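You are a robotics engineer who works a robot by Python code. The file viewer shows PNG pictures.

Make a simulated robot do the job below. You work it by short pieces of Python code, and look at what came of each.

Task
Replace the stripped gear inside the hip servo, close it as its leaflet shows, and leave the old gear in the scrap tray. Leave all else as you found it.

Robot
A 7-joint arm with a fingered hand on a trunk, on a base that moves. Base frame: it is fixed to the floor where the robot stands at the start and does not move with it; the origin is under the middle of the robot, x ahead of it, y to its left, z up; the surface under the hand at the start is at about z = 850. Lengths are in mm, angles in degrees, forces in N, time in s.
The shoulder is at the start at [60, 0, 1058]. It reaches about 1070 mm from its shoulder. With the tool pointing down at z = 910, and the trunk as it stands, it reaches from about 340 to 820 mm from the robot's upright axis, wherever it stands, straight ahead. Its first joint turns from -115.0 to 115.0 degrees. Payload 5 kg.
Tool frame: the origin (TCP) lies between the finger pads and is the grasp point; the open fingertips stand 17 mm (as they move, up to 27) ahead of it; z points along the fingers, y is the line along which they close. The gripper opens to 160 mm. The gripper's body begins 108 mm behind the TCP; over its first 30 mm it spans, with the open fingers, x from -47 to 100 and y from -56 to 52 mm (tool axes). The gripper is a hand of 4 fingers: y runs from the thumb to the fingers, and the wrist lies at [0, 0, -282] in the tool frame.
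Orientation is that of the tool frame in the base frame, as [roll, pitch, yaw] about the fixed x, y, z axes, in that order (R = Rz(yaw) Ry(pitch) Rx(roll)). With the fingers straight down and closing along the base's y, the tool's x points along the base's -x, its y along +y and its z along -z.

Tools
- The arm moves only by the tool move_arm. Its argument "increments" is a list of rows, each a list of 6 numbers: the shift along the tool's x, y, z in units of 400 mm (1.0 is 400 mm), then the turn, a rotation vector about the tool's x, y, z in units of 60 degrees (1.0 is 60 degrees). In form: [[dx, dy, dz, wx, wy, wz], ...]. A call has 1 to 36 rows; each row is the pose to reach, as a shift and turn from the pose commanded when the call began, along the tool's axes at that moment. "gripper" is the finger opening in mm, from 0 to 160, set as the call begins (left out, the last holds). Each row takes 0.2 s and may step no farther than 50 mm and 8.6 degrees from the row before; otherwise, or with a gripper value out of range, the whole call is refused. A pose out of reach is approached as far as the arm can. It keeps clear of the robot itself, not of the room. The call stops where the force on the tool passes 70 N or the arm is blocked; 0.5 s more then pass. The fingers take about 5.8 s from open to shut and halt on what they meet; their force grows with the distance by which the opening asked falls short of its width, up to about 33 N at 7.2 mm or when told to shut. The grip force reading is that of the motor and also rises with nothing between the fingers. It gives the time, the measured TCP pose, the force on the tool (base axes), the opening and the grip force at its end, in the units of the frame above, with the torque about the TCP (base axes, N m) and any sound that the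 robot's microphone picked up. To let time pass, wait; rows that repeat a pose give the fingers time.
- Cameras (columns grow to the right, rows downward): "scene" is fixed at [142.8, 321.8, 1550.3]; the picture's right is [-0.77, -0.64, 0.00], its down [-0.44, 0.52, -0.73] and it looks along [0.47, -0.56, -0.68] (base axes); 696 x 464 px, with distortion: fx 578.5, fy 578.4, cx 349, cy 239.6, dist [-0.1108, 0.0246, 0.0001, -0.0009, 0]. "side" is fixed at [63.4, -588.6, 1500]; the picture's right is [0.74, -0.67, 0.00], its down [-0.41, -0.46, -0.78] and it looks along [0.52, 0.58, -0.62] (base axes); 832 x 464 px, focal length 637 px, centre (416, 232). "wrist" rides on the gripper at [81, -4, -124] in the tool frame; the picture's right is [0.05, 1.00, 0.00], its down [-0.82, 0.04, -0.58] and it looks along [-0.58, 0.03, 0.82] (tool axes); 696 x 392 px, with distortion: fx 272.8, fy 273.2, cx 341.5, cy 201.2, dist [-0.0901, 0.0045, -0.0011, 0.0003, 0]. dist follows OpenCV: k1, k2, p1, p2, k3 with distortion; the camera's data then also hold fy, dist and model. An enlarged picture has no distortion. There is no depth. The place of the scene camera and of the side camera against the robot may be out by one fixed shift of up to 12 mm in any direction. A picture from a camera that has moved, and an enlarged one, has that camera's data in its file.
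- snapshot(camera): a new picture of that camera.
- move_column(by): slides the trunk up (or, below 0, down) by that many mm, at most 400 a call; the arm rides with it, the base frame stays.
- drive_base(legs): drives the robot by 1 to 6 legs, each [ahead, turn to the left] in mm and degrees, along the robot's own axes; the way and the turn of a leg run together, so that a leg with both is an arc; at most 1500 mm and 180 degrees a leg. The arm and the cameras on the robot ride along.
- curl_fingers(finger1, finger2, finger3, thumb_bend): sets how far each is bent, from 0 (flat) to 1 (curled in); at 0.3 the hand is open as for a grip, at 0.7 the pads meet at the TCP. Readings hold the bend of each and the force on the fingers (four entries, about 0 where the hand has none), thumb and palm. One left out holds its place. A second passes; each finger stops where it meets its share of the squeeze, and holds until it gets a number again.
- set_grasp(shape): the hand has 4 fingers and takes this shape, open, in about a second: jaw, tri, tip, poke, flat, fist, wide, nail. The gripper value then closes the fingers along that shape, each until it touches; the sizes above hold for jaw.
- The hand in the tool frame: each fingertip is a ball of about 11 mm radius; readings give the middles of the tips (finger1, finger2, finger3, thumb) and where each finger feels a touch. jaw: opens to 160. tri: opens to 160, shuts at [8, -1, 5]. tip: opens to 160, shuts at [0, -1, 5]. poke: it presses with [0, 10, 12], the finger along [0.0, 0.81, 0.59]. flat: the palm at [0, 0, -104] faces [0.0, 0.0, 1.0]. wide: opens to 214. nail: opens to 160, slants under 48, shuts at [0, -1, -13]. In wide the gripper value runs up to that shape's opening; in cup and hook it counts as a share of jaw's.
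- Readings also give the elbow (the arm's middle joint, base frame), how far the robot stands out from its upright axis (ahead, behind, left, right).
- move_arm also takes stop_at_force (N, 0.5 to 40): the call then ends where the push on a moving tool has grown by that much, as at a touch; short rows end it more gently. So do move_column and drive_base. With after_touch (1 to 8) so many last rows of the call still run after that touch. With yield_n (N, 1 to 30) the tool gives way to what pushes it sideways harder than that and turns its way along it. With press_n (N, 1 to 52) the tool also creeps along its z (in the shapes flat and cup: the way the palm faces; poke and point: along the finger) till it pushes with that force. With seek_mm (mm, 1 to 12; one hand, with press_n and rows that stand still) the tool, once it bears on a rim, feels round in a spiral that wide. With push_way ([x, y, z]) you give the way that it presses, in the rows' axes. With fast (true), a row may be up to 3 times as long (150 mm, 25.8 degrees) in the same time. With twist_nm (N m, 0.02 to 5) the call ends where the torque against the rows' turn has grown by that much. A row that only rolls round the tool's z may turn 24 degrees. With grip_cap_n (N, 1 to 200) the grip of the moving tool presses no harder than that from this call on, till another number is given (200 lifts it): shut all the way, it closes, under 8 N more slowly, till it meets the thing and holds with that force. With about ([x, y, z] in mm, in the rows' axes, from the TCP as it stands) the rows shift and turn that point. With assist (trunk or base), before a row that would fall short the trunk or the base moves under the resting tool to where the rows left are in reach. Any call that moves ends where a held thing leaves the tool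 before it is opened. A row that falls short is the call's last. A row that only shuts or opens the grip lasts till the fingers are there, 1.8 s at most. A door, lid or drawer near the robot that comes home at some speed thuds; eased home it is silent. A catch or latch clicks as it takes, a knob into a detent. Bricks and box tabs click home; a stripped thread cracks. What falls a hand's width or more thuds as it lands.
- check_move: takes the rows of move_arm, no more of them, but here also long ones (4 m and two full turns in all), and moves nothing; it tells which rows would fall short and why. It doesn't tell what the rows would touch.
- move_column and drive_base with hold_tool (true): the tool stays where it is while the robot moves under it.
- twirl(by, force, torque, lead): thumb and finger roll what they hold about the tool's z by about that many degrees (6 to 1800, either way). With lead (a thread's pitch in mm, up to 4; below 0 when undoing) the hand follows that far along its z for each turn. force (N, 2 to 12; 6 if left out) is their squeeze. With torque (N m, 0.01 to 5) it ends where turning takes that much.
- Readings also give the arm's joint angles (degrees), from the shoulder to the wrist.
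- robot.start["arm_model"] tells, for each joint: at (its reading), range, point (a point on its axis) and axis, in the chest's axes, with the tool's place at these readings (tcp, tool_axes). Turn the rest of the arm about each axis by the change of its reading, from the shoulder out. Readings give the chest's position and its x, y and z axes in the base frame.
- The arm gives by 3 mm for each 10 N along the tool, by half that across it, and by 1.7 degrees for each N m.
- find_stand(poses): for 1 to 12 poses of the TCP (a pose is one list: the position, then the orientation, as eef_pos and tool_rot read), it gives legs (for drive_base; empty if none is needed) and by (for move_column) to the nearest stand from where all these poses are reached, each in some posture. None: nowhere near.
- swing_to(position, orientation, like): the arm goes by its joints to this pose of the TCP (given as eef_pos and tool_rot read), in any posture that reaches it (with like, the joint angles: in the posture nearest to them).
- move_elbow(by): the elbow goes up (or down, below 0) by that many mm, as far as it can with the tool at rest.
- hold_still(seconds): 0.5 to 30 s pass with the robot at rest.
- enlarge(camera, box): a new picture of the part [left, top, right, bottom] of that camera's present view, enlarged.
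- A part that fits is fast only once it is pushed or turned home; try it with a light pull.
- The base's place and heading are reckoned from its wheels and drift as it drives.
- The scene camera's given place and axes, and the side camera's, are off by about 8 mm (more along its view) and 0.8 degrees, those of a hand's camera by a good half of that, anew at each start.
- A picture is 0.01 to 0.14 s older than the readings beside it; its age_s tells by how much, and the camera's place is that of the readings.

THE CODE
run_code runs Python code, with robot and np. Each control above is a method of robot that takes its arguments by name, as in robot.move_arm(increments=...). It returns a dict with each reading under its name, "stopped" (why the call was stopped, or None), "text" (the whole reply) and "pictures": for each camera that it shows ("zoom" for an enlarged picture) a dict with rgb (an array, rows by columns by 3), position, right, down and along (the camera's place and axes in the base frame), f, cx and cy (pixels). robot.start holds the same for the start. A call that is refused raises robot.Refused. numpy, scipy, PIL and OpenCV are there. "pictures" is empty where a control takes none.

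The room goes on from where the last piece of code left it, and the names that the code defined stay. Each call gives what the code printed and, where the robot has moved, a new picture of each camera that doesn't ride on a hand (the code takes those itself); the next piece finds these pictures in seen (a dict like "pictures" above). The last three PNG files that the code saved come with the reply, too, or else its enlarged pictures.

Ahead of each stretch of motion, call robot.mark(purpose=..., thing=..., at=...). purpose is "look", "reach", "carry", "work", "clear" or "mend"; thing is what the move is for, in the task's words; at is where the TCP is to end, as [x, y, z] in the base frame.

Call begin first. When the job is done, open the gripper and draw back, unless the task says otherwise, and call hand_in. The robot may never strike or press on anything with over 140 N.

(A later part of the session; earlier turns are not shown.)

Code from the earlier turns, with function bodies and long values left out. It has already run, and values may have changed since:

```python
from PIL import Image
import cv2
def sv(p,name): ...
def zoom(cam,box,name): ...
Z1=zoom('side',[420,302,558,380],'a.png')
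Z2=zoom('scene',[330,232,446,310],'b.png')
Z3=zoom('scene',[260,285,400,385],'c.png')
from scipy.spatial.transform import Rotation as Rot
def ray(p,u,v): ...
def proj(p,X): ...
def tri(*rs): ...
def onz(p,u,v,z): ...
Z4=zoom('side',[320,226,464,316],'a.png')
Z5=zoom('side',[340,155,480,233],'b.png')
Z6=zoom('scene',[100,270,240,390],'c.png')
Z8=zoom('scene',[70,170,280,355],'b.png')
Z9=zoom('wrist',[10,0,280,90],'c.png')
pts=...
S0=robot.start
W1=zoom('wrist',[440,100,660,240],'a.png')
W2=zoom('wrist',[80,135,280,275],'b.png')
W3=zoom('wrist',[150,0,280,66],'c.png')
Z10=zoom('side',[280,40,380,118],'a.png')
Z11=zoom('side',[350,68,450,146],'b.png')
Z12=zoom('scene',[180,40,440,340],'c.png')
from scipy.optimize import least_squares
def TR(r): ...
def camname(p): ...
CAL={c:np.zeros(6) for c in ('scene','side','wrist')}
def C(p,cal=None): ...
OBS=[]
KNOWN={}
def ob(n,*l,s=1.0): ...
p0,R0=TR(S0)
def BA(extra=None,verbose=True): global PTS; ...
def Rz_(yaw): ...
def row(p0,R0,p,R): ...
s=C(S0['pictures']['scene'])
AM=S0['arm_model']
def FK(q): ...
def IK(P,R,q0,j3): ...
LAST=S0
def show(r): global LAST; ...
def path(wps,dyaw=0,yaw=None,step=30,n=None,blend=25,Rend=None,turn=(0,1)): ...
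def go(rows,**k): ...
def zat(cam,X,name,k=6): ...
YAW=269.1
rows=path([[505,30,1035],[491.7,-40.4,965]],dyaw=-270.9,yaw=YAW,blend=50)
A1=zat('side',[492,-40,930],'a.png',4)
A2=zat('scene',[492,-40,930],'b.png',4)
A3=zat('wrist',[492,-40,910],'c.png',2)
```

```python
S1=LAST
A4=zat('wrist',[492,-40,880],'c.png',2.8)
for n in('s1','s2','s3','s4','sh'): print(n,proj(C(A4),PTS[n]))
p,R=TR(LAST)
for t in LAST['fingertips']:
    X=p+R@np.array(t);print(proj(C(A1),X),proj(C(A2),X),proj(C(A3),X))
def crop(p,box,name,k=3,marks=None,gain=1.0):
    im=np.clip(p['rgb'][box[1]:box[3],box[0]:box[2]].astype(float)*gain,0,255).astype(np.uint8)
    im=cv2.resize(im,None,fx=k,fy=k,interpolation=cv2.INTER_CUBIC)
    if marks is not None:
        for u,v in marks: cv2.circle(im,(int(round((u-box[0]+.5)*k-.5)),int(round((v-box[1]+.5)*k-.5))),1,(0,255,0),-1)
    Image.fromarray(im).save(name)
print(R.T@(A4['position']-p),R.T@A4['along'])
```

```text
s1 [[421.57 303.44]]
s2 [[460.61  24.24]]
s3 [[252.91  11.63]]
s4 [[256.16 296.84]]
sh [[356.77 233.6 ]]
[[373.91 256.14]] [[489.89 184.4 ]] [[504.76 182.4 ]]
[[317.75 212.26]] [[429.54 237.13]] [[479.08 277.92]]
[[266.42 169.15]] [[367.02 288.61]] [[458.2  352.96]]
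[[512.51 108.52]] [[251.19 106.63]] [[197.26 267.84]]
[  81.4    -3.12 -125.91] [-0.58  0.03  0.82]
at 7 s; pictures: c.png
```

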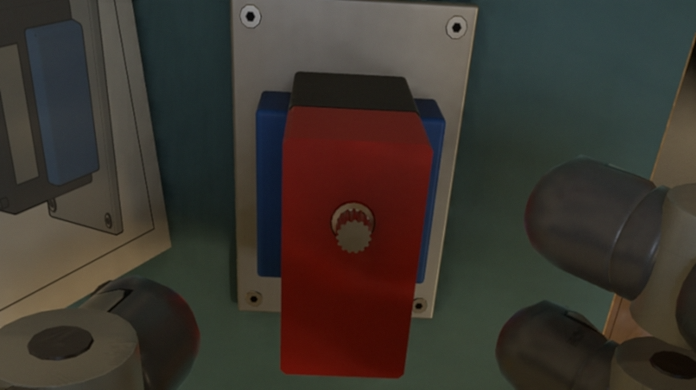

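```python
ob('s1',(A4,419,305.5));ob('s2',(A4,456.5,27));ob('s3',(A4,250,15.5));ob('s4',(A4,253.5,299));ob('sh',(A4,353.5,236.5))
for n,t in zip(['u1','u2','u3','ut'],S1['fingertips']): KNOWN[n]=(p+R@np.array(t),0.7)
ob('u1',(A3,505,181),(A1,374,254),s=3);ob('u2',(A3,479,276),s=3);ob('u3',(A3,458,351),(A2,368,287),s=3);ob('ut',(A3,200,271),(A1,509,111),(A2,254,107),s=4)
ob('uf1d',(A1,348,246),(A3,616,177),s=1.5);ob('utd',(A1,550,64),(A4,60,342.5),s=1.5)
BA()
for u,v in [(281,140),(433,146),(406,378),(279,375)]: print(onz(C(A4),u,v,PTS['sh'][2]-8.8))
print(R0.T@(Z9['position']-p0), np.round(A4['right'],4).tolist(),np.round(A4['along'],4).tolist())
```

```text
{'scene': array([ 4.15,  9.81, -6.03, -0.46, -0.14, -0.73]), 'side': array([-3.88, -0.52, 11.28,  0.02, -0.25, -0.21]), 'wrist': array([-5.18,  0.67,  2.1 , -0.15,  0.1 ,  0.06])} cost 11.290349706535949
brass [ 513.8  -218.71  875.33] [[-0.1, -0.1], [0.6, 0.2], [-0.0, 2.0]]
f1d [ 526.87  186.47 1085.02] [[0.0, 0.4], [0.2, -0.1], [0.2, 0.2]]
f1m [ 525.77  171.87 1124.1 ] [[-0.3, -0.6], [-0.1, 0.1], [-0.2, -0.1]]
lback [745.97  -4.07 848.35] [[-0.6, -0.3], [-0.4, -0.8]]
lbl [550.73 -11.9  855.25] [[0.8, -0.4], [1.8, 0.4]]
lbr [ 576.42 -431.15  853.49] [[-0.6, -1.2], [-0.7, 0.9]]
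s1 [462.7    7.05 856.77] [[0.1, -0.2], [0.0, 0.4], [-0.3, -0.1], [-0.2, -0.2]]
s2 [461.24 -84.34 856.76] [[0.2, 0.1], [0.1, -0.4], [0.5, 0.0], [0.3, 0.2]]
s3 [521.17 -85.46 856.75] [[-0.2, -0.3], [0.0, -0.1], [-0.1, -0.2]]
s4 [522.5    6.37 856.79] [[-0.1, 0.1], [-0.1, 0.1], [0.1, -0.1]]
sh [491.74 -51.77 933.76] [[-0.2, 0.2], [-0.7, 0.1], [-0.2, 0.1], [0.1, -0.1]]
small [ 517.7  -253.44  870.45] [[0.3, -0.1], [-0.4, 0.3], [-0.3, -0.8]]
t1 [ 538.1   191.06 1058.97] [[-0.1, 0.1], [-3.0, -4.2]]
t2 [ 568.22  190.46 1059.26] [[1.1, 0.1], [0.2, 0.1]]
t3 [ 597.94  189.95 1059.24] [[-0.1, 1.7], [1.1, -0.2]]
td [ 554.89   15.48 1084.4 ] [[0.1, -0.1], [-0.1, -0.1], [0.0, -0.2]]
tm [ 551.7    32.77 1122.03] [[0.3, -0.4], [0.0, -0.3]]
tt [ 567.64    8.48 1061.49] [[0.2, -2.6], [-1.6, 1.7]]
u1 [451.52 -69.06 959.46] [[-0.4, 1.0], [0.3, 2.8]]
u2 [452.1  -38.51 958.64] [[-0.2, 1.0]]
u3 [453.37  -8.55 958.85] [[-0.5, 1.5], [1.4, 0.4]]
uf1d [434.12 -78.74 979.65] [[0.1, 0.1], [0.0, 0.1]]
ut [536.58 -40.11 961.03] [[-2.1, -2.3], [2.8, -1.3], [-0.1, -0.4]]
utd [543.18 -52.58 984.2 ] [[-0.0, -0.0], [-0.0, -0.0]]
white [ 513.51 -153.04  869.17] [[-0.3, 0.1], [0.2, -0.5], [0.6, 0.2]]
[508.71 -70.37 924.96]
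[474.61 -70.18 924.96]
[474.7   -7.12 924.96]
[509.54  -6.97 924.96]
[  81.48   -2.78 -125.45] [-0.9995, -0.0335, -0.0008] [-0.0186, 0.5742, -0.8185]
at 7 s; pictures: none, as the robot has not moved
```

```python
r=go(path([[490.9,-39.1,917]],yaw=YAW,step=16),gripper=48)
r=go([[0]*6]*2,gripper=20,grip_cap_n=20)
G_COVER=LAST
A1=zat('side',[492,-40,915],'a.png',5);A2=zat('scene',[492,-40,915],'b.png',5);A3=zat('wrist',[492,-50,910],'c.png',2)
```

```text
t 8.4 stop None pos [490.7, -39.9, 916.2] rot [179.5, 0.1, -90.5] F [-0.2, 0.1, -0.2] T [-0.04, -0.01, 0.02] w 46.2 gf 0.0 [0.0, 0.0, 0.0, 0.0, 0.0, 0.0] 
  tips [[29.6, 34.1, 6.7], [-0.1, 34.1, 7.2], [-30.2, 34.7, 7.1], [-0.4, -35.3, 4.3]] q [-8.2, 11.6, -14.8, 120.3, -11.3, 57.2, 156.3]
  > joints allow a turn about the tool's z of: [20.0, -340.0]
t 9.6 stop None pos [490.9, -39.9, 915.9] rot [179.5, 0.1, -90.5] F [2.4, 0.2, 0.2] T [-0.04, 0.06, 0.0] w 31.0 gf 19.9 [5.2, 5.1, 4.9, 0.0, 17.2, 0.0] 
  tips [[29.3, 24.1, 6.4], [0.2, 23.9, 5.1], [-30.1, 24.2, 5.8], [0.3, -28.1, 3.5]] q [-8.2, 11.7, -14.8, 120.3, -11.2, 57.2, 156.3]
  > mean force: [1.3, 0.1, 0.1]
  > touch: [[30.7, 16.5, 6.2], [0.3, 15.8, 5.4], [-30.6, 15.1, 5.5], [-0.5, -18.2, 4.6]]
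  > joints allow a turn about the tool's z of: [20.0, -340.0]
at 10 s; pictures: scene, side, a.png, b.png, c.png
```

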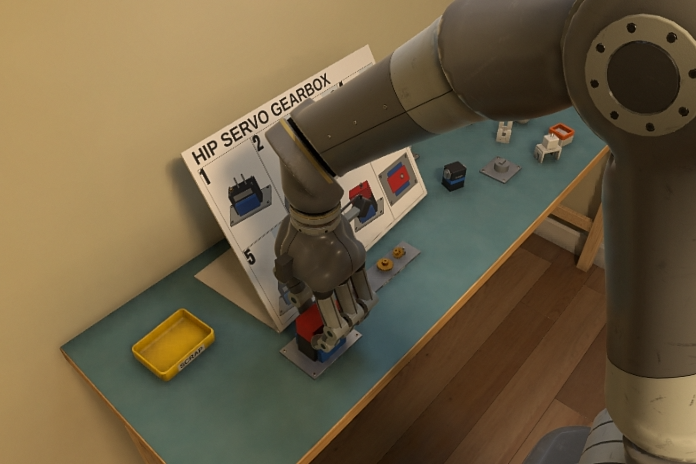

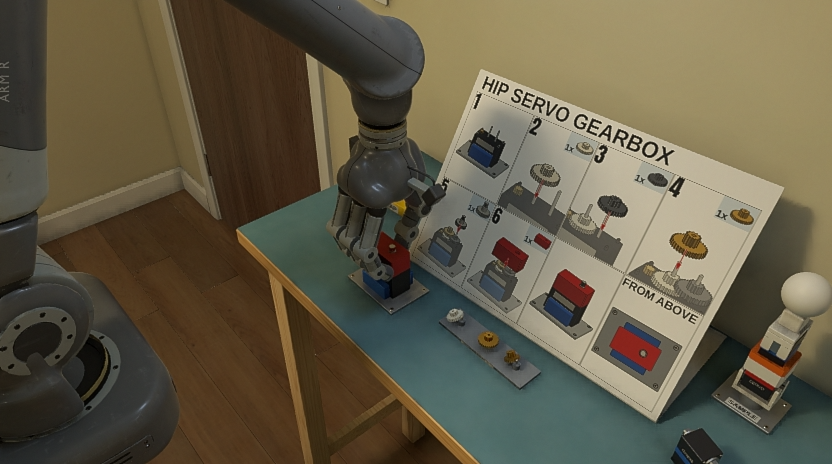

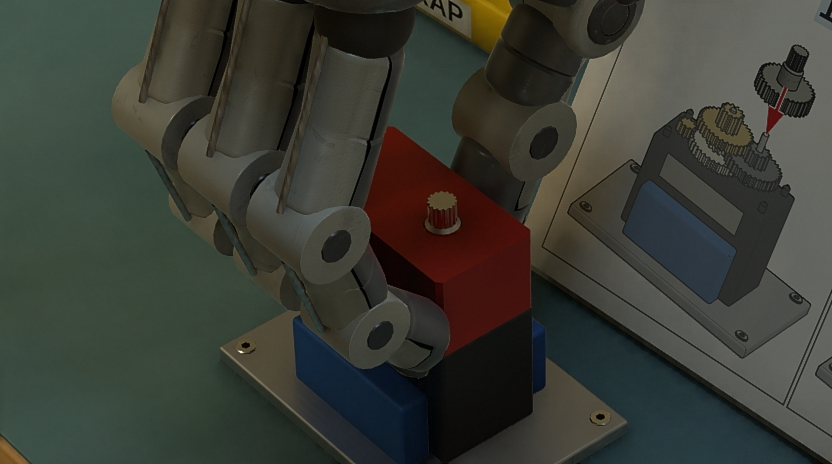

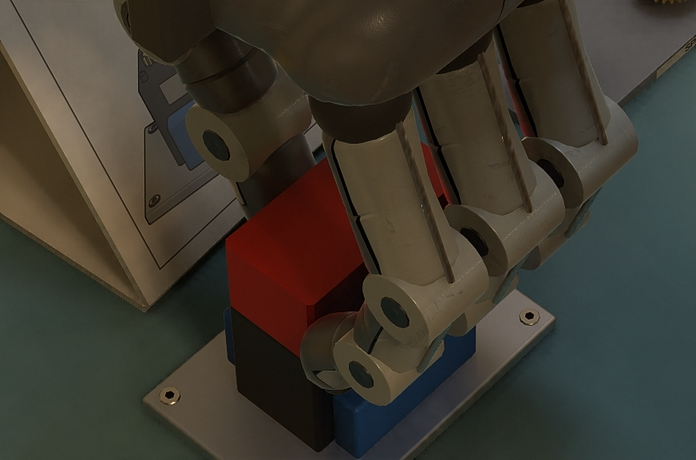

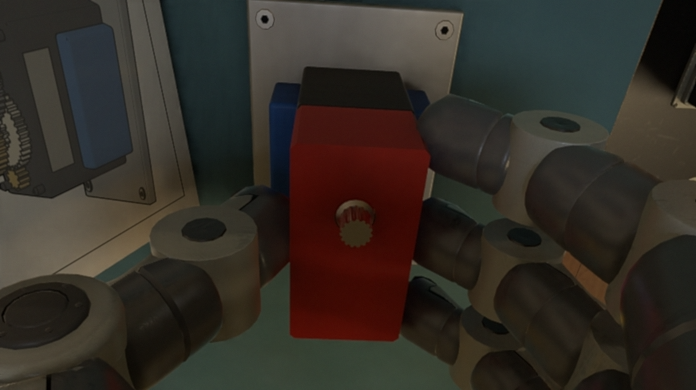

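```python
COV0=(A1,A2,A3)
def rel(ds):
    p,R=TR(LAST); return [[float(v) for v in R.T@np.array(d,float)/400]+[0,0,0] for d in ds]
robot.mark(purpose='work',thing='cover of the hip servo',at=[491,-40,960])
r=go(rel([[0,0,z] for z in (1,2.5,4,6,8,10,12)]))
A1=zat('side',[492,-40,915],'a.png',5);A2=zat('scene',[492,-40,915],'b.png',5);A3=zat('wrist',[492,-50,915],'c.png',2)
```

```text
t 11.3 stop None pos [489.1, -40.2, 929.3] rot [179.6, 0.1, -90.5] F [0.0, -0.7, 0.3] T [0.01, 0.01, 0.02] w 30.6 gf 19.7 [5.5, 5.8, 5.4, 0.0, 16.7, 0.0] 
  tips [[29.3, 24.1, 6.4], [0.2, 23.9, 5.1], [-30.1, 24.2, 5.8], [-0.3, -27.3, 4.6]] q [-8.5, 10.2, -15.0, 119.9, -12.4, 59.2, 156.1]
  > touch: [[31.1, 15.7, 6.2], [0.2, 16.4, 5.3], [-29.7, 15.3, 6.0], [-0.5, -18.4, 3.5]]
  > joints allow a turn about the tool's z of: [20.0, -340.0]
  > heard: pop
at 11 s; pictures: scene, side, a.png, b.png, c.png
```

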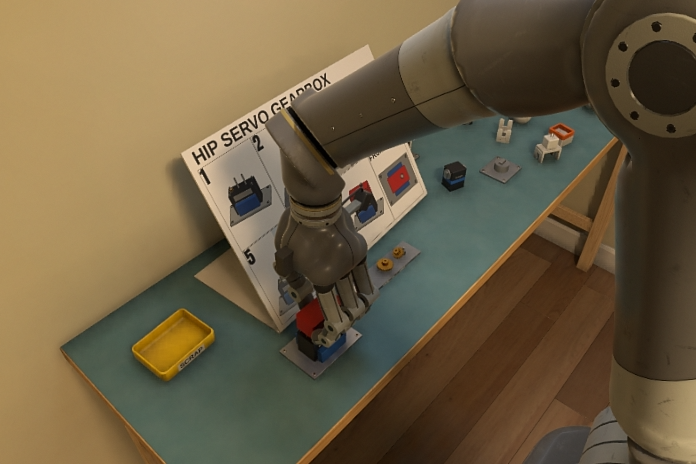

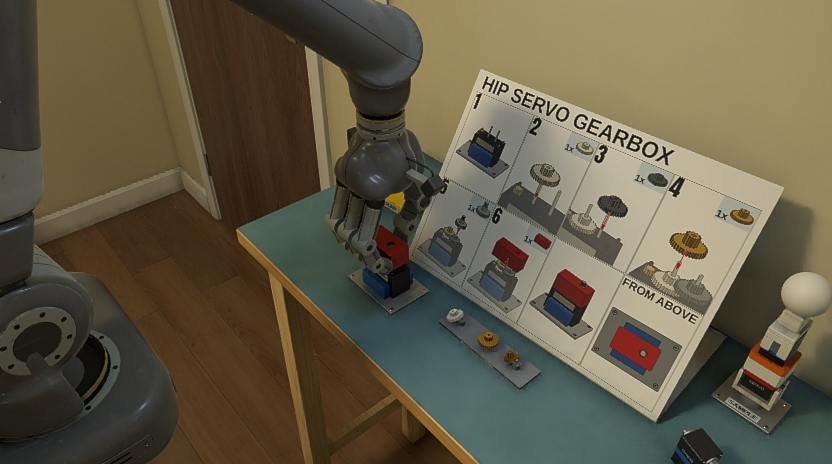

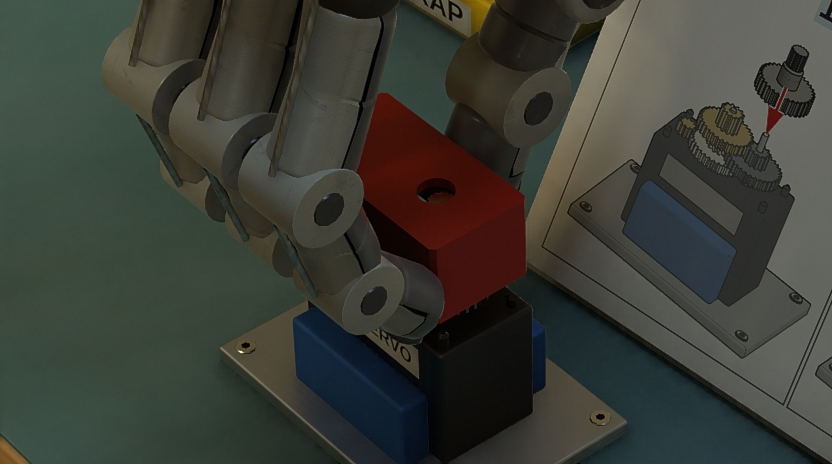

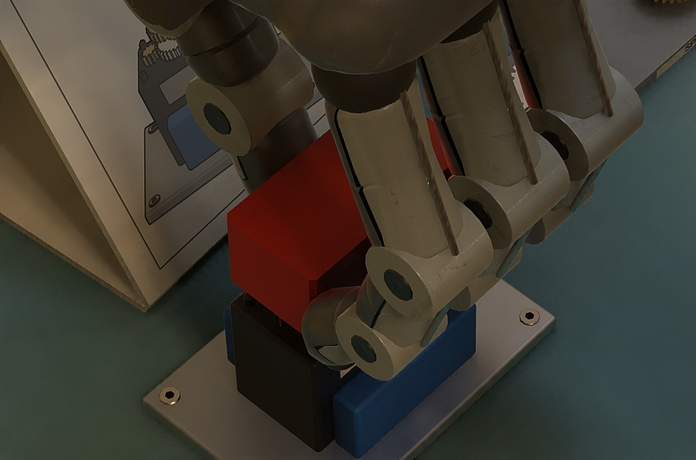

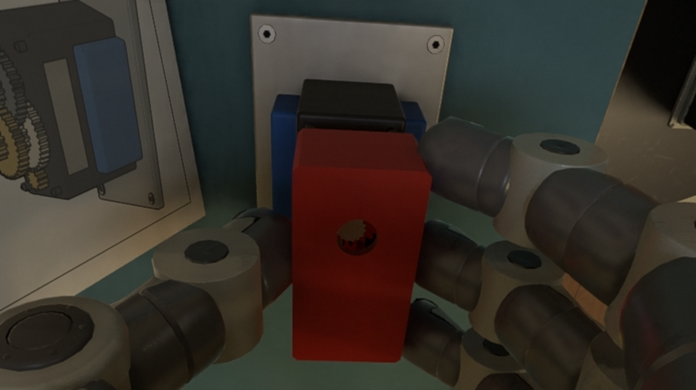

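```python
COV1=(A1,A2,A3,LAST)
robot.mark(purpose='carry',thing='cover of the hip servo',at=[485,120,870])
r=go(rel([[0.5,0,5],[1,0,12],[1,0,20],[1,0,30],[1,0,38]]))
rows=path([[488,0,975],[485,120,965],[485,120,880]],dyaw=15,yaw=284.5,step=32,blend=45)
c=robot.check_move(increments=rows)['text'];print(c)
assert c.startswith('every row')
r=go(rows)
B1=zat('side',[492,-40,912],'a.png',6);B2=zat('scene',[492,-40,912],'b.png',6);B3=zat('wrist',[485,120,870],'c.png',1.5)
```

```text
t 12.8 stop None pos [489.8, -38.2, 966.5] rot [179.6, 0.1, -90.5] F [0.5, 0.4, 0.6] T [0.01, 0.02, -0.01] w 30.6 gf 20.1 [5.6, 5.8, 5.5, 0.1, 16.8, 0.1] 
  tips [[29.3, 24.1, 6.4], [0.2, 23.9, 5.1], [-30.1, 24.2, 5.8], [-0.3, -27.3, 4.6]] q [-8.9, 7.3, -15.1, 117.1, -15.6, 66.0, 155.1]
  > touch: [[30.2, 16.1, 6.5], [-0.1, 16.4, 5.9], [-30.6, 14.5, 6.5], [0.0, -17.8, 4.1]]
  > joints allow a turn about the tool's z of: [20.0, -330.0]
every row is in reach
fingertips at the last pose, as now bent (base frame): [[470.0, 84.0, 875.0], [463.0, 113.0, 875.0], [456.0, 142.0, 874.0], [513.0, 126.0, 877.0]]
t 15.2 stop None pos [486.9, 117.7, 879.9] rot [-179.7, 0.4, -75.8] F [-0.8, 0.3, 0.1] T [-0.01, 0.0, -0.02] w 30.6 gf 19.6 [5.5, 5.8, 5.4, 0.0, 16.8, 0.0] 
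  tips [[29.3, 24.1, 6.4], [0.2, 23.9, 5.1], [-30.1, 24.2, 5.8], [-0.3, -27.3, 4.6]] q [-19.8, 15.7, -5.1, 120.9, -10.8, 50.3, 165.7]
  > touch: [[30.5, 16.2, 5.9], [0.0, 15.7, 6.0], [-29.8, 14.8, 5.8], [0.1, -17.8, 3.6]]
  > joints allow a turn about the tool's z of: [10.0, -360.0]
at 15 s; pictures: scene, side, a.png, b.png, c.png
```

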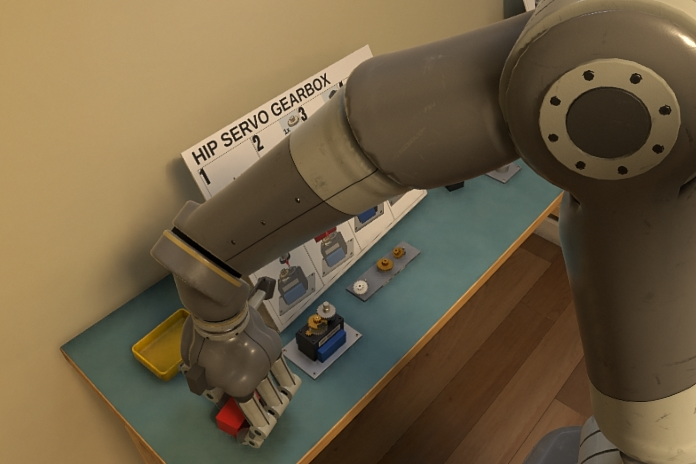

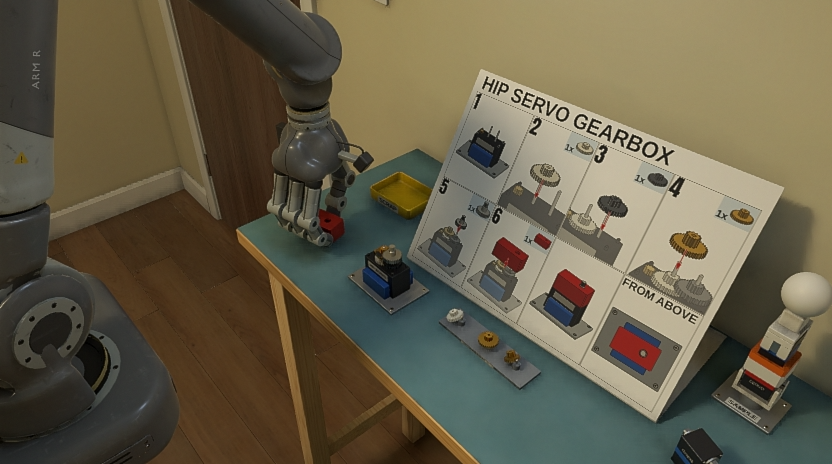

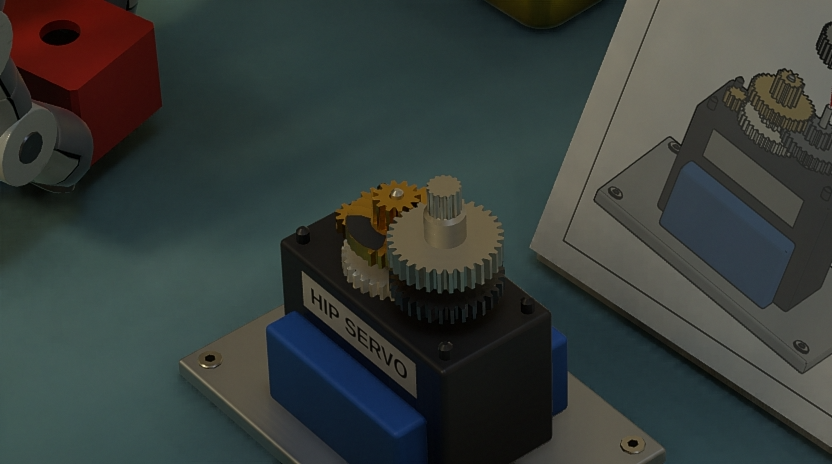

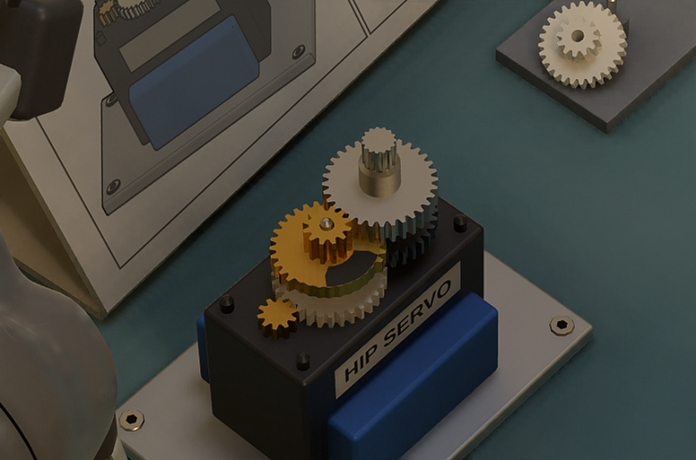

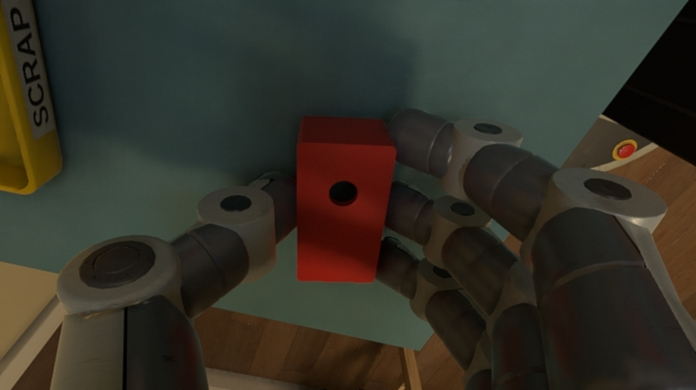

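```python
r=go(rel([[0,0,-z] for z in (4,7,9,10.5,12,13.5,15)]),stop_at_force=3)
COVDOWN=LAST
crop(B1,[270,160,570,370],'a.png',4,gain=1.6);crop(B2,[200,110,500,390],'b.png',4,gain=1.5)
zat('side',[487,118,865],'c.png',6);
```

```text
t 17.1 stop stopped in row 7: the force on the tool changed by as much as was asked; the commanded pose now lies on the row's line, as far along as the tool got pos [486.8, 117.5, 869.8] rot [-179.7, 0.4, -75.8] F [-0.5, 0.2, 1.5] T [0.01, 0.0, 0.0] w 30.7 gf 19.7 [5.0, 6.1, 5.9, 0.0, 17.2, 0.0] 
  tips [[29.3, 24.1, 6.4], [0.2, 23.9, 5.1], [-30.1, 24.2, 5.8], [-0.3, -27.3, 4.6]] q [-20.0, 16.8, -5.1, 121.4, -10.1, 48.5, 166.2]
  > touch: [[30.7, 16.5, 5.8], [0.1, 15.9, 5.8], [-30.5, 14.6, 6.0], [-0.3, -18.4, 4.7]]
  > joints allow a turn about the tool's z of: [120.0, -360.0]
  > stopped in row 7: the force on the tool changed by as much as was asked; the commanded pose now lies on the row's line, as far along as the tool got
at 17 s; pictures: scene, side, a.png, b.png, c.png
```

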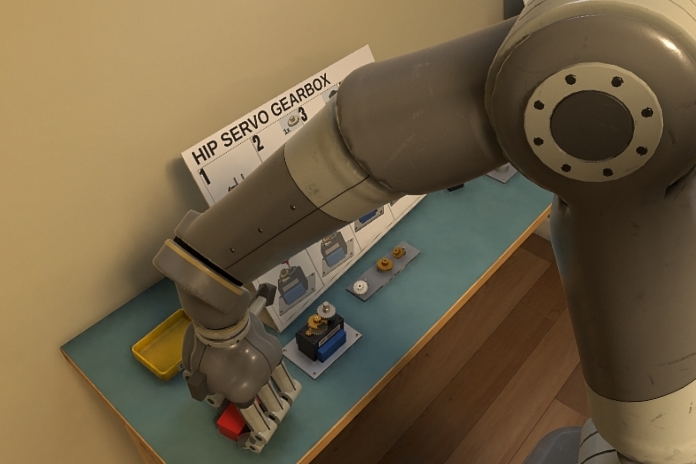

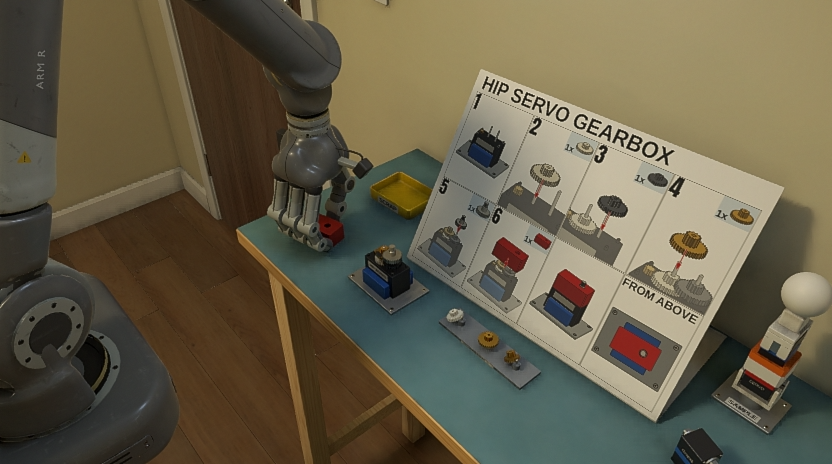

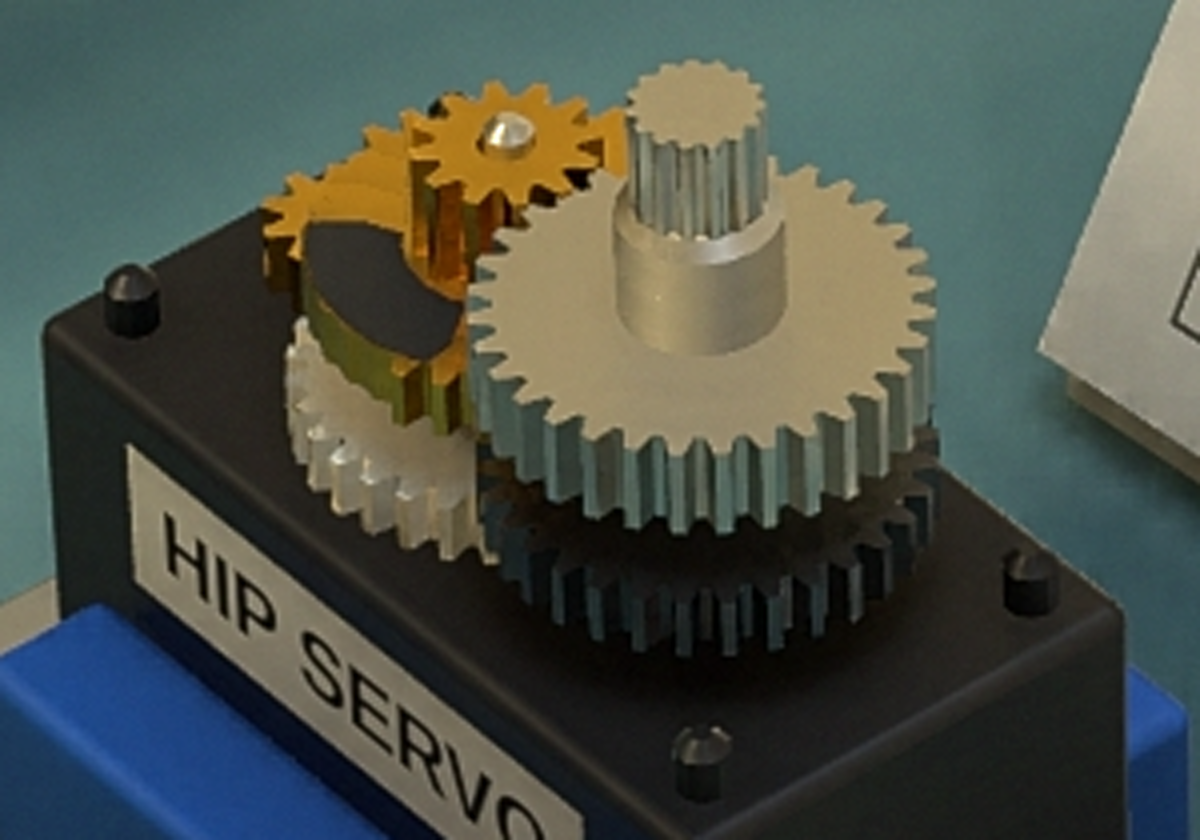

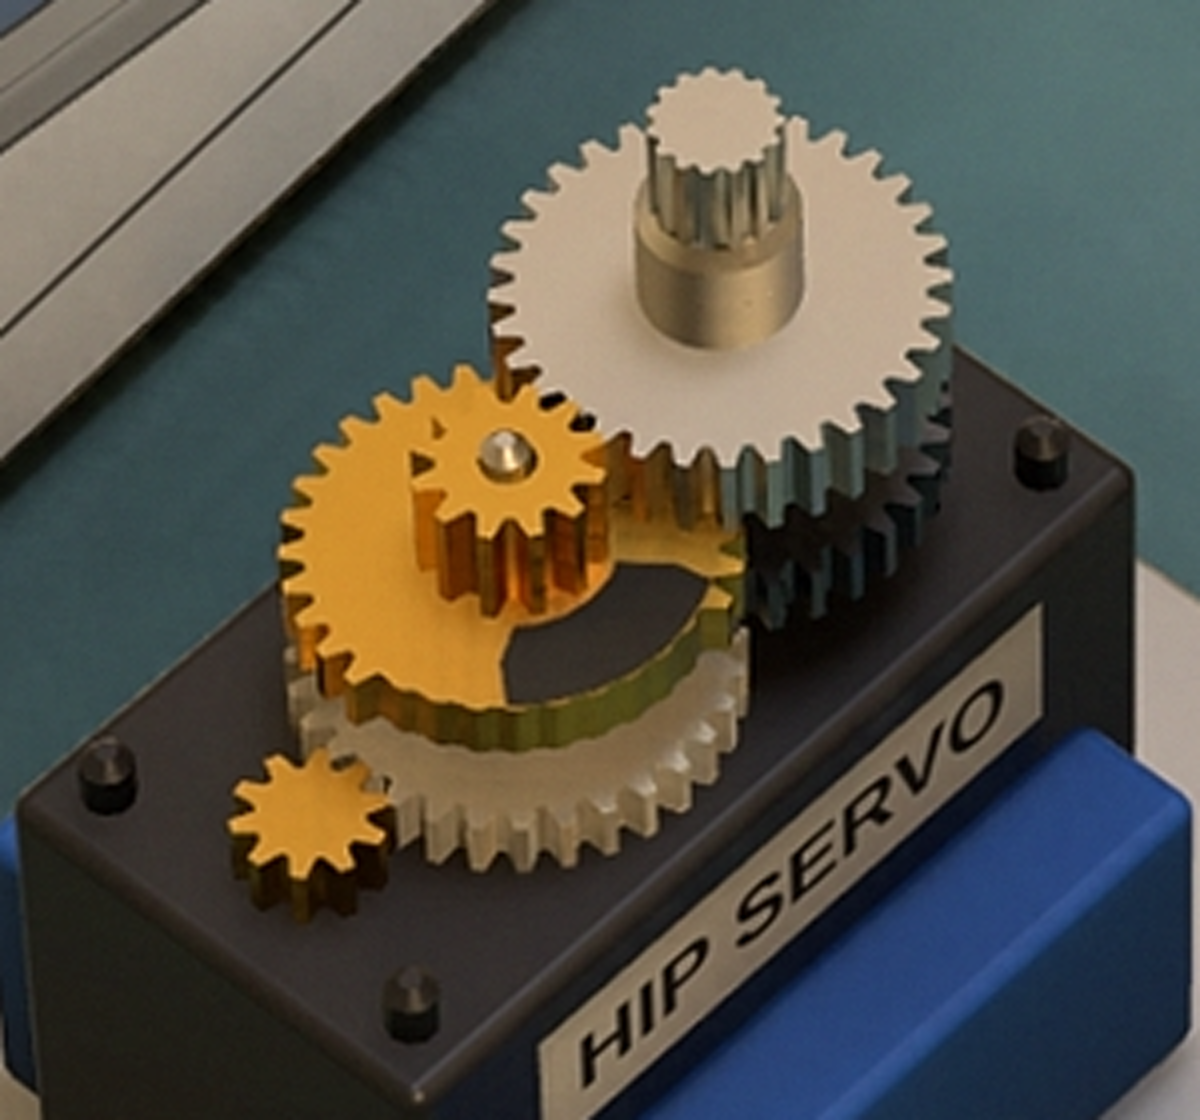

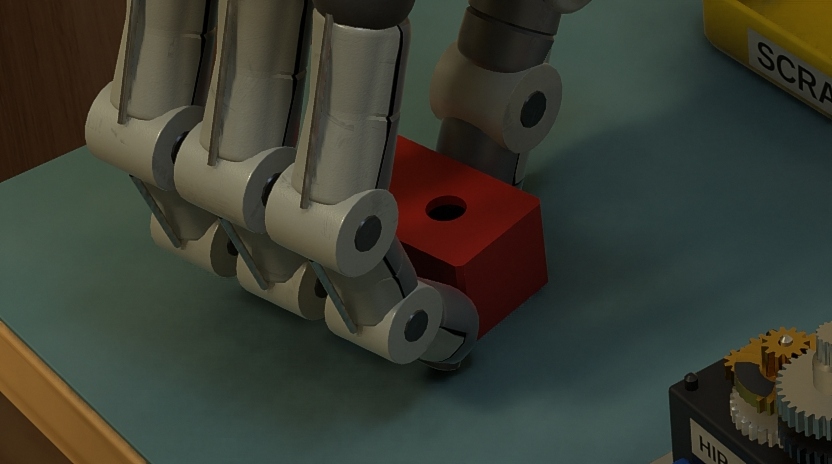

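```python
def uc(box,k,u,v): return box[0]+(u+.5)/k-.5,box[1]+(v+.5)/k-.5
b1=[270,160];b2=[200,110]
M={'shtop':((696,103),(715,120)),'outwheel':((702,302),(721,289)),'pinion':((507,141),(508,459)),'shaftA':((507,121),(507,441)),
'stud1':((131,275),(411,980)),'stud2':((702,738),(1043,430))}
for k,(a,b) in M.items(): print(k,tri(ray(C(B1),*uc(b1,4,*a)),ray(C(B2),*uc(b2,4,*b))))
def axz(p,u,v,xy):
    o,d=ray(C(p),u,v);X,e=tri((o,d),(np.array([xy[0],xy[1],0.]),np.array([0,0,1.])));return X[2],e[0]*2
def size(p,X,px): return px*np.dot(np.array(X)-C(p)['position'],C(p)['along'])/p['f']
print('brass wheel top',axz(B2,*uc(b2,4,511,545),(492.1,-32.3)))
print('out dia',size(B2,[492,-52,918],464/4),'brass dia',size(B2,[492,-32,910],466/4),'pinion',size(B2,[492,-32,918],196/4),'spline',size(B2,[492,-52,934],138/4),'hub',size(B2,[492,-52,920],169/4))
print('spare',size(Z2,[514,-219,868],100),size(Z1,[514,-219,868],127),'pin',size(Z2,[514,-219,875],43),'small',size(Z2,[514,-255,865],72))
print('spare wheel top',axz(Z2,329,188,(513.8,-218.7)),axz(Z1,413,220,(513.8,-218.7)))
SP1=zat('side',[514,-219,868],None,6);SP2=zat('scene',[514,-219,868],None,6)
crop(SP1,[316,142,516,322],'a.png',4,gain=1.5);crop(SP2,[268,152,428,312],'b.png',5,gain=1.5)
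Lf=zoom('side',[660,190,770,268],'c.png')
```

```text
shtop (array([491.75, -51.84, 933.52]), [0.05, 0.05])
outwheel (array([491.71, -51.8 , 918.33]), [0.04, 0.04])
pinion (array([491.99, -33.61, 919.16]), [0.02, 0.02])
shaftA (array([492.03, -33.65, 920.72]), [0.04, 0.04])
stud1 (array([480.04, -11.64, 901.63]), [0.07, 0.07])
stud2 (array([479.09, -66.4 , 901.57]), [0.09, 0.09])
brass wheel top (np.float64(912.2787620946045), 0.92)
out dia 27.523700532380914 brass dia 27.449514330151686 pinion 11.46668105437909 spline 8.075234947127106 hub 10.007851211752
spare 27.97534930752333 27.874794935435546 pin 11.968556332517581 small 20.611716371814556
spare wheel top (np.float64(867.9196402412895), 0.06) (np.float64(867.2347380454985), 0.2)
5.95 times; it has an f, cx and cy of its own
at 17 s; pictures: a.png, b.png, c.png
```

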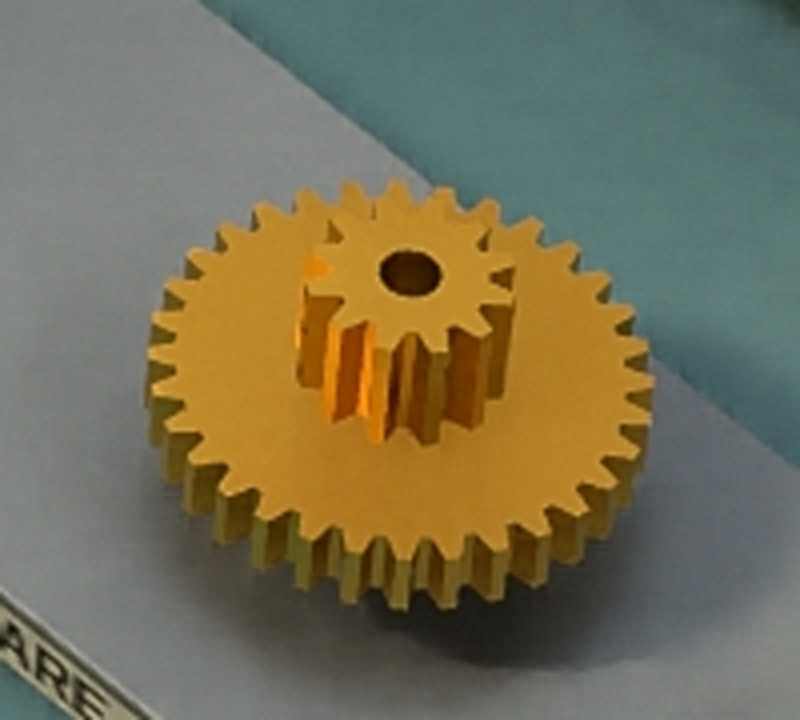

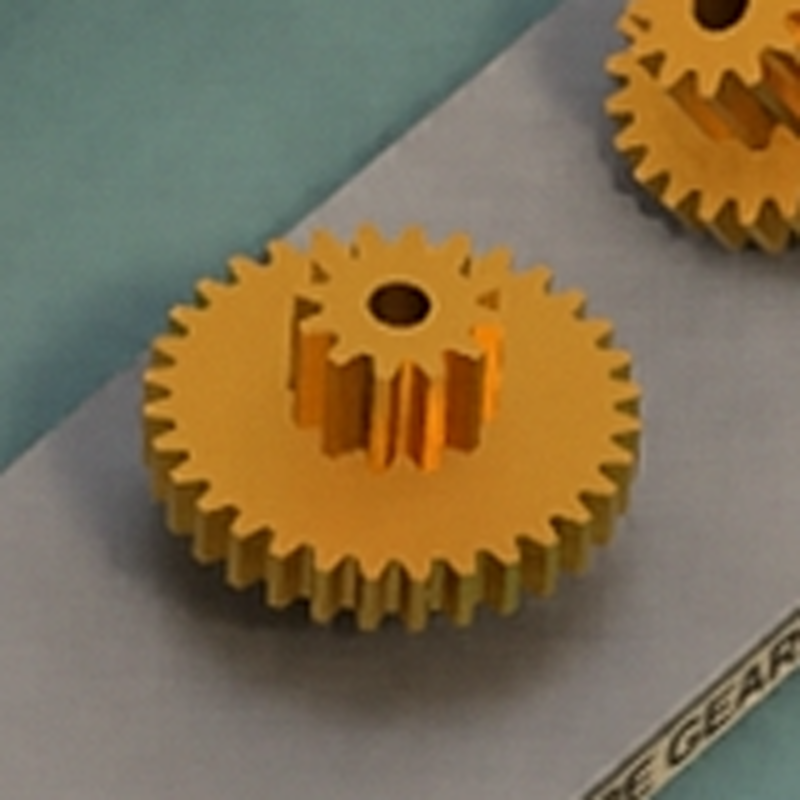

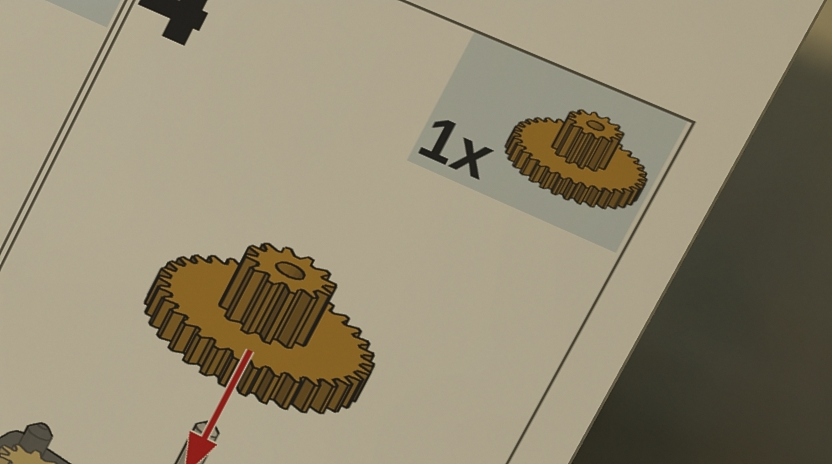

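```python
robot.mark(purpose='clear',thing='cover of the hip servo',at=[487,105,945])
r=go([[0]*6],gripper=48)
r=go(path([[487,117.5,915],[488,100,950]],step=25))
robot.mark(purpose='reach',thing='output gear',at=[491,-52,920.5])
r=show(robot.set_grasp(shape='tip'))
rows=path([[489,40,975],[490.7,-51.8,975],[490.7,-51.8,955]],dyaw=-15,yaw=YAW,step=14,blend=20)
c=robot.check_move(increments=rows)['text'];print(len(rows),c)
assert c.startswith('every row')
r=go(rows,gripper=42)
A1=zat('side',[492,-50,935],'a.png',4);A2=zat('scene',[492,-50,935],'b.png',4);A3=zat('wrist',[492,-52,930],'c.png',2.5)
```

```text
t 18.4 stop None pos [486.8, 117.5, 869.6] rot [-179.7, 0.4, -75.8] F [-0.3, 0.4, 0.2] T [-0.06, -0.01, -0.01] w 47.6 gf 0.1 [0.3, 0.0, 0.0, 0.0, 0.1, 0.1] 
  tips [[29.1, 34.5, 6.2], [0.1, 33.9, 5.4], [-29.8, 34.0, 5.9], [0.3, -36.0, 3.9]] q [-20.0, 16.8, -5.1, 121.4, -10.0, 48.5, 166.2]
  > mean force: [0.29, -0.1, 0.68]
  > joints allow a turn about the tool's z of: [120.0, -360.0]
t 19.8 stop None pos [486.9, 101.8, 952.2] rot [-179.9, 0.0, -75.8] F [1.0, 0.3, 0.1] T [0.02, 0.0, 0.0] w 47.7 gf 0.0 [0.0, 0.0, 0.0, 0.1, 0.0, 0.2] 
  tips [[29.1, 34.5, 6.2], [0.1, 33.9, 5.4], [-29.8, 34.0, 5.9], [0.3, -36.0, 3.9]] q [-19.5, 8.8, -6.6, 117.5, -15.5, 62.8, 161.0]
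  > joints allow a turn about the tool's z of: [10.0, -340.0]
t 20.7 stop None pos [486.8, 102.1, 951.7] rot [-180.0, 0.0, -75.8] F [-0.2, 1.3, 0.0] T [0.02, 0.0, -0.01] w 160.2 gf 0.0 [0.1, 0.0, 0.1, 0.0, 0.0, 0.0] 
  tips [[30.5, 116.9, -8.3], [0.0, 90.0, 7.0], [-30.6, 122.1, -13.0], [0.6, -87.9, 5.9]] q [-19.5, 8.9, -6.6, 117.4, -15.6, 62.9, 161.0]
17 every row is in reach
fingertips at the last pose, as now bent (base frame): [[374.0, -81.0, 961.0], [402.0, -51.0, 946.0], [370.0, -21.0, 966.0], [581.0, -53.0, 948.0]]
t 24.5 stop None pos [490.8, -52.5, 953.0] rot [-179.8, 0.1, -90.5] F [0.5, 0.5, 1.0] T [-0.03, 0.01, 0.01] w 42.8 gf 0.1 [0.0, 0.0, 0.0, 0.1, 0.0, 0.0] 
  tips [[30.2, 124.1, -15.0], [-0.2, 31.8, 5.9], [-29.6, 124.1, -15.1], [-0.3, -34.0, 3.6]] q [-8.1, 8.2, -16.2, 118.4, -14.0, 62.6, 153.8]
  > joints allow a turn about the tool's z of: [20.0, -330.0]
at 25 s; pictures: scene, side, a.png, b.png, c.png
```

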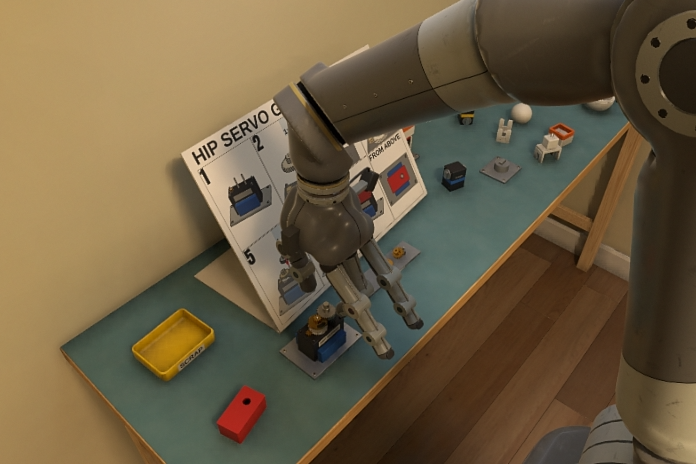

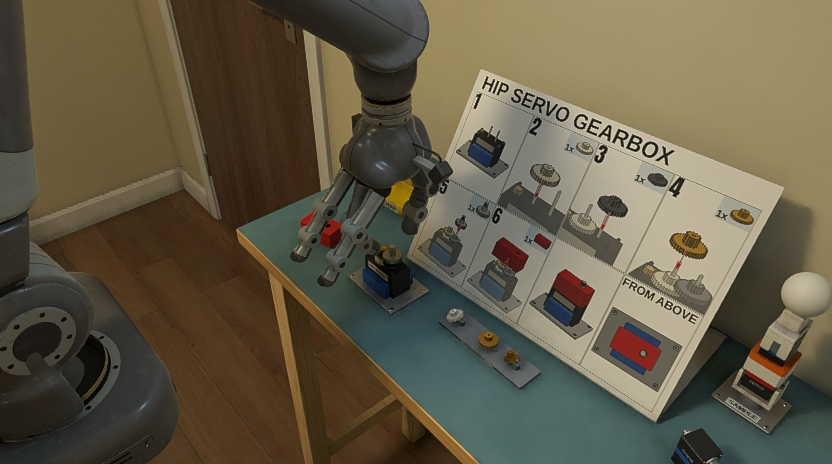

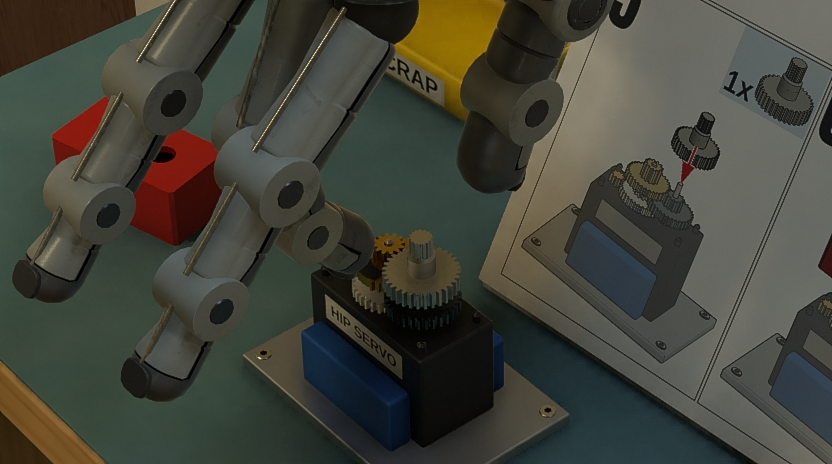

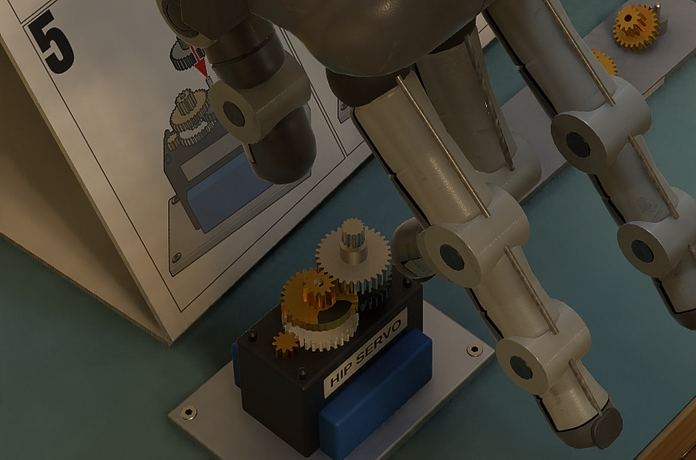

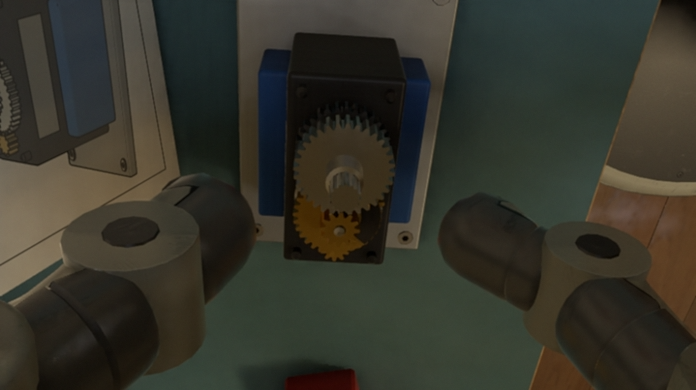

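```python
def circ(c,r,n=48,R=np.eye(3)): return np.array(c)+np.array([[r*np.cos(a),r*np.sin(a),0] for a in np.linspace(0,2*np.pi,n,endpoint=False)])@R.T
def ball(p,c,r=11):
    d=np.array(c)-C(p)['position'];L=np.linalg.norm(d);d/=L;a=np.cross(d,[0,0,1]);a/=np.linalg.norm(a)
    return circ(np.array(c)-d*r*r/L,r*np.sqrt(1-r*r/L/L),R=np.stack([a,np.cross(d,a),d],1))
def tips(r=None):
    r=r or LAST;p,R=TR(r);return [p+R@np.array(t) for t in r['fingertips']]
def over(p,X,name,c,half=(170,110),k=3,gain=1.7):
    u,v=proj(C(p),c)[0];h,w=p['rgb'].shape[:2]
    box=[int(max(0,u-half[0])),int(max(0,v-half[1])),int(min(w,u+half[0])),int(min(h,v+half[1]))]
    crop(p,box,name,k,proj(C(p),np.vstack(X)) if len(X) else None,gain);print(name,box);return box
SB=np.array([491.73,-51.8]);SA=np.array([492.0,-33.62])
r=go(path([[490.7,-51.7,921.0]],yaw=YAW,step=12))
A1=zat('side',[492,-50,917],None,6);A2=zat('scene',[492,-50,917],None,6);A3=zat('wrist',[492,-52,917],None,3.5)
T=tips();print(T[1],T[3])
for A,n,h in((A1,'a.png',(170,120)),(A2,'b.png',(170,120)),(A3,'c.png',(240,130))):
    over(A,[ball(A,T[1]),ball(A,T[3]),circ([*SB,918.3],13.8),circ([*SB,933.5],4,16)],n,[*SB,918],h)
```

```text
t 25.6 stop None pos [491.3, -49.5, 921.9] rot [179.9, -0.3, -91.0] F [1.0, -0.7, 0.2] T [0.01, 0.01, -0.02] w 42.8 gf 0.0 [0.0, 0.0, 0.1, 0.0, 0.1, 0.0] 
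  tips [[30.2, 124.1, -15.0], [-0.2, 31.8, 5.9], [-29.6, 124.1, -15.1], [-0.3, -34.0, 3.6]] q [-8.2, 11.3, -16.0, 120.0, -11.7, 57.6, 155.6]
  > joints allow a turn about the tool's z of: [20.0, -340.0]
[459.5  -48.78 916.05] [525.29 -49.81 918.24]
a.png [251, 113, 591, 353]
b.png [185, 100, 525, 340]
c.png [108, 71, 588, 331]
at 26 s; pictures: scene, side, a.png, b.png, c.png
```

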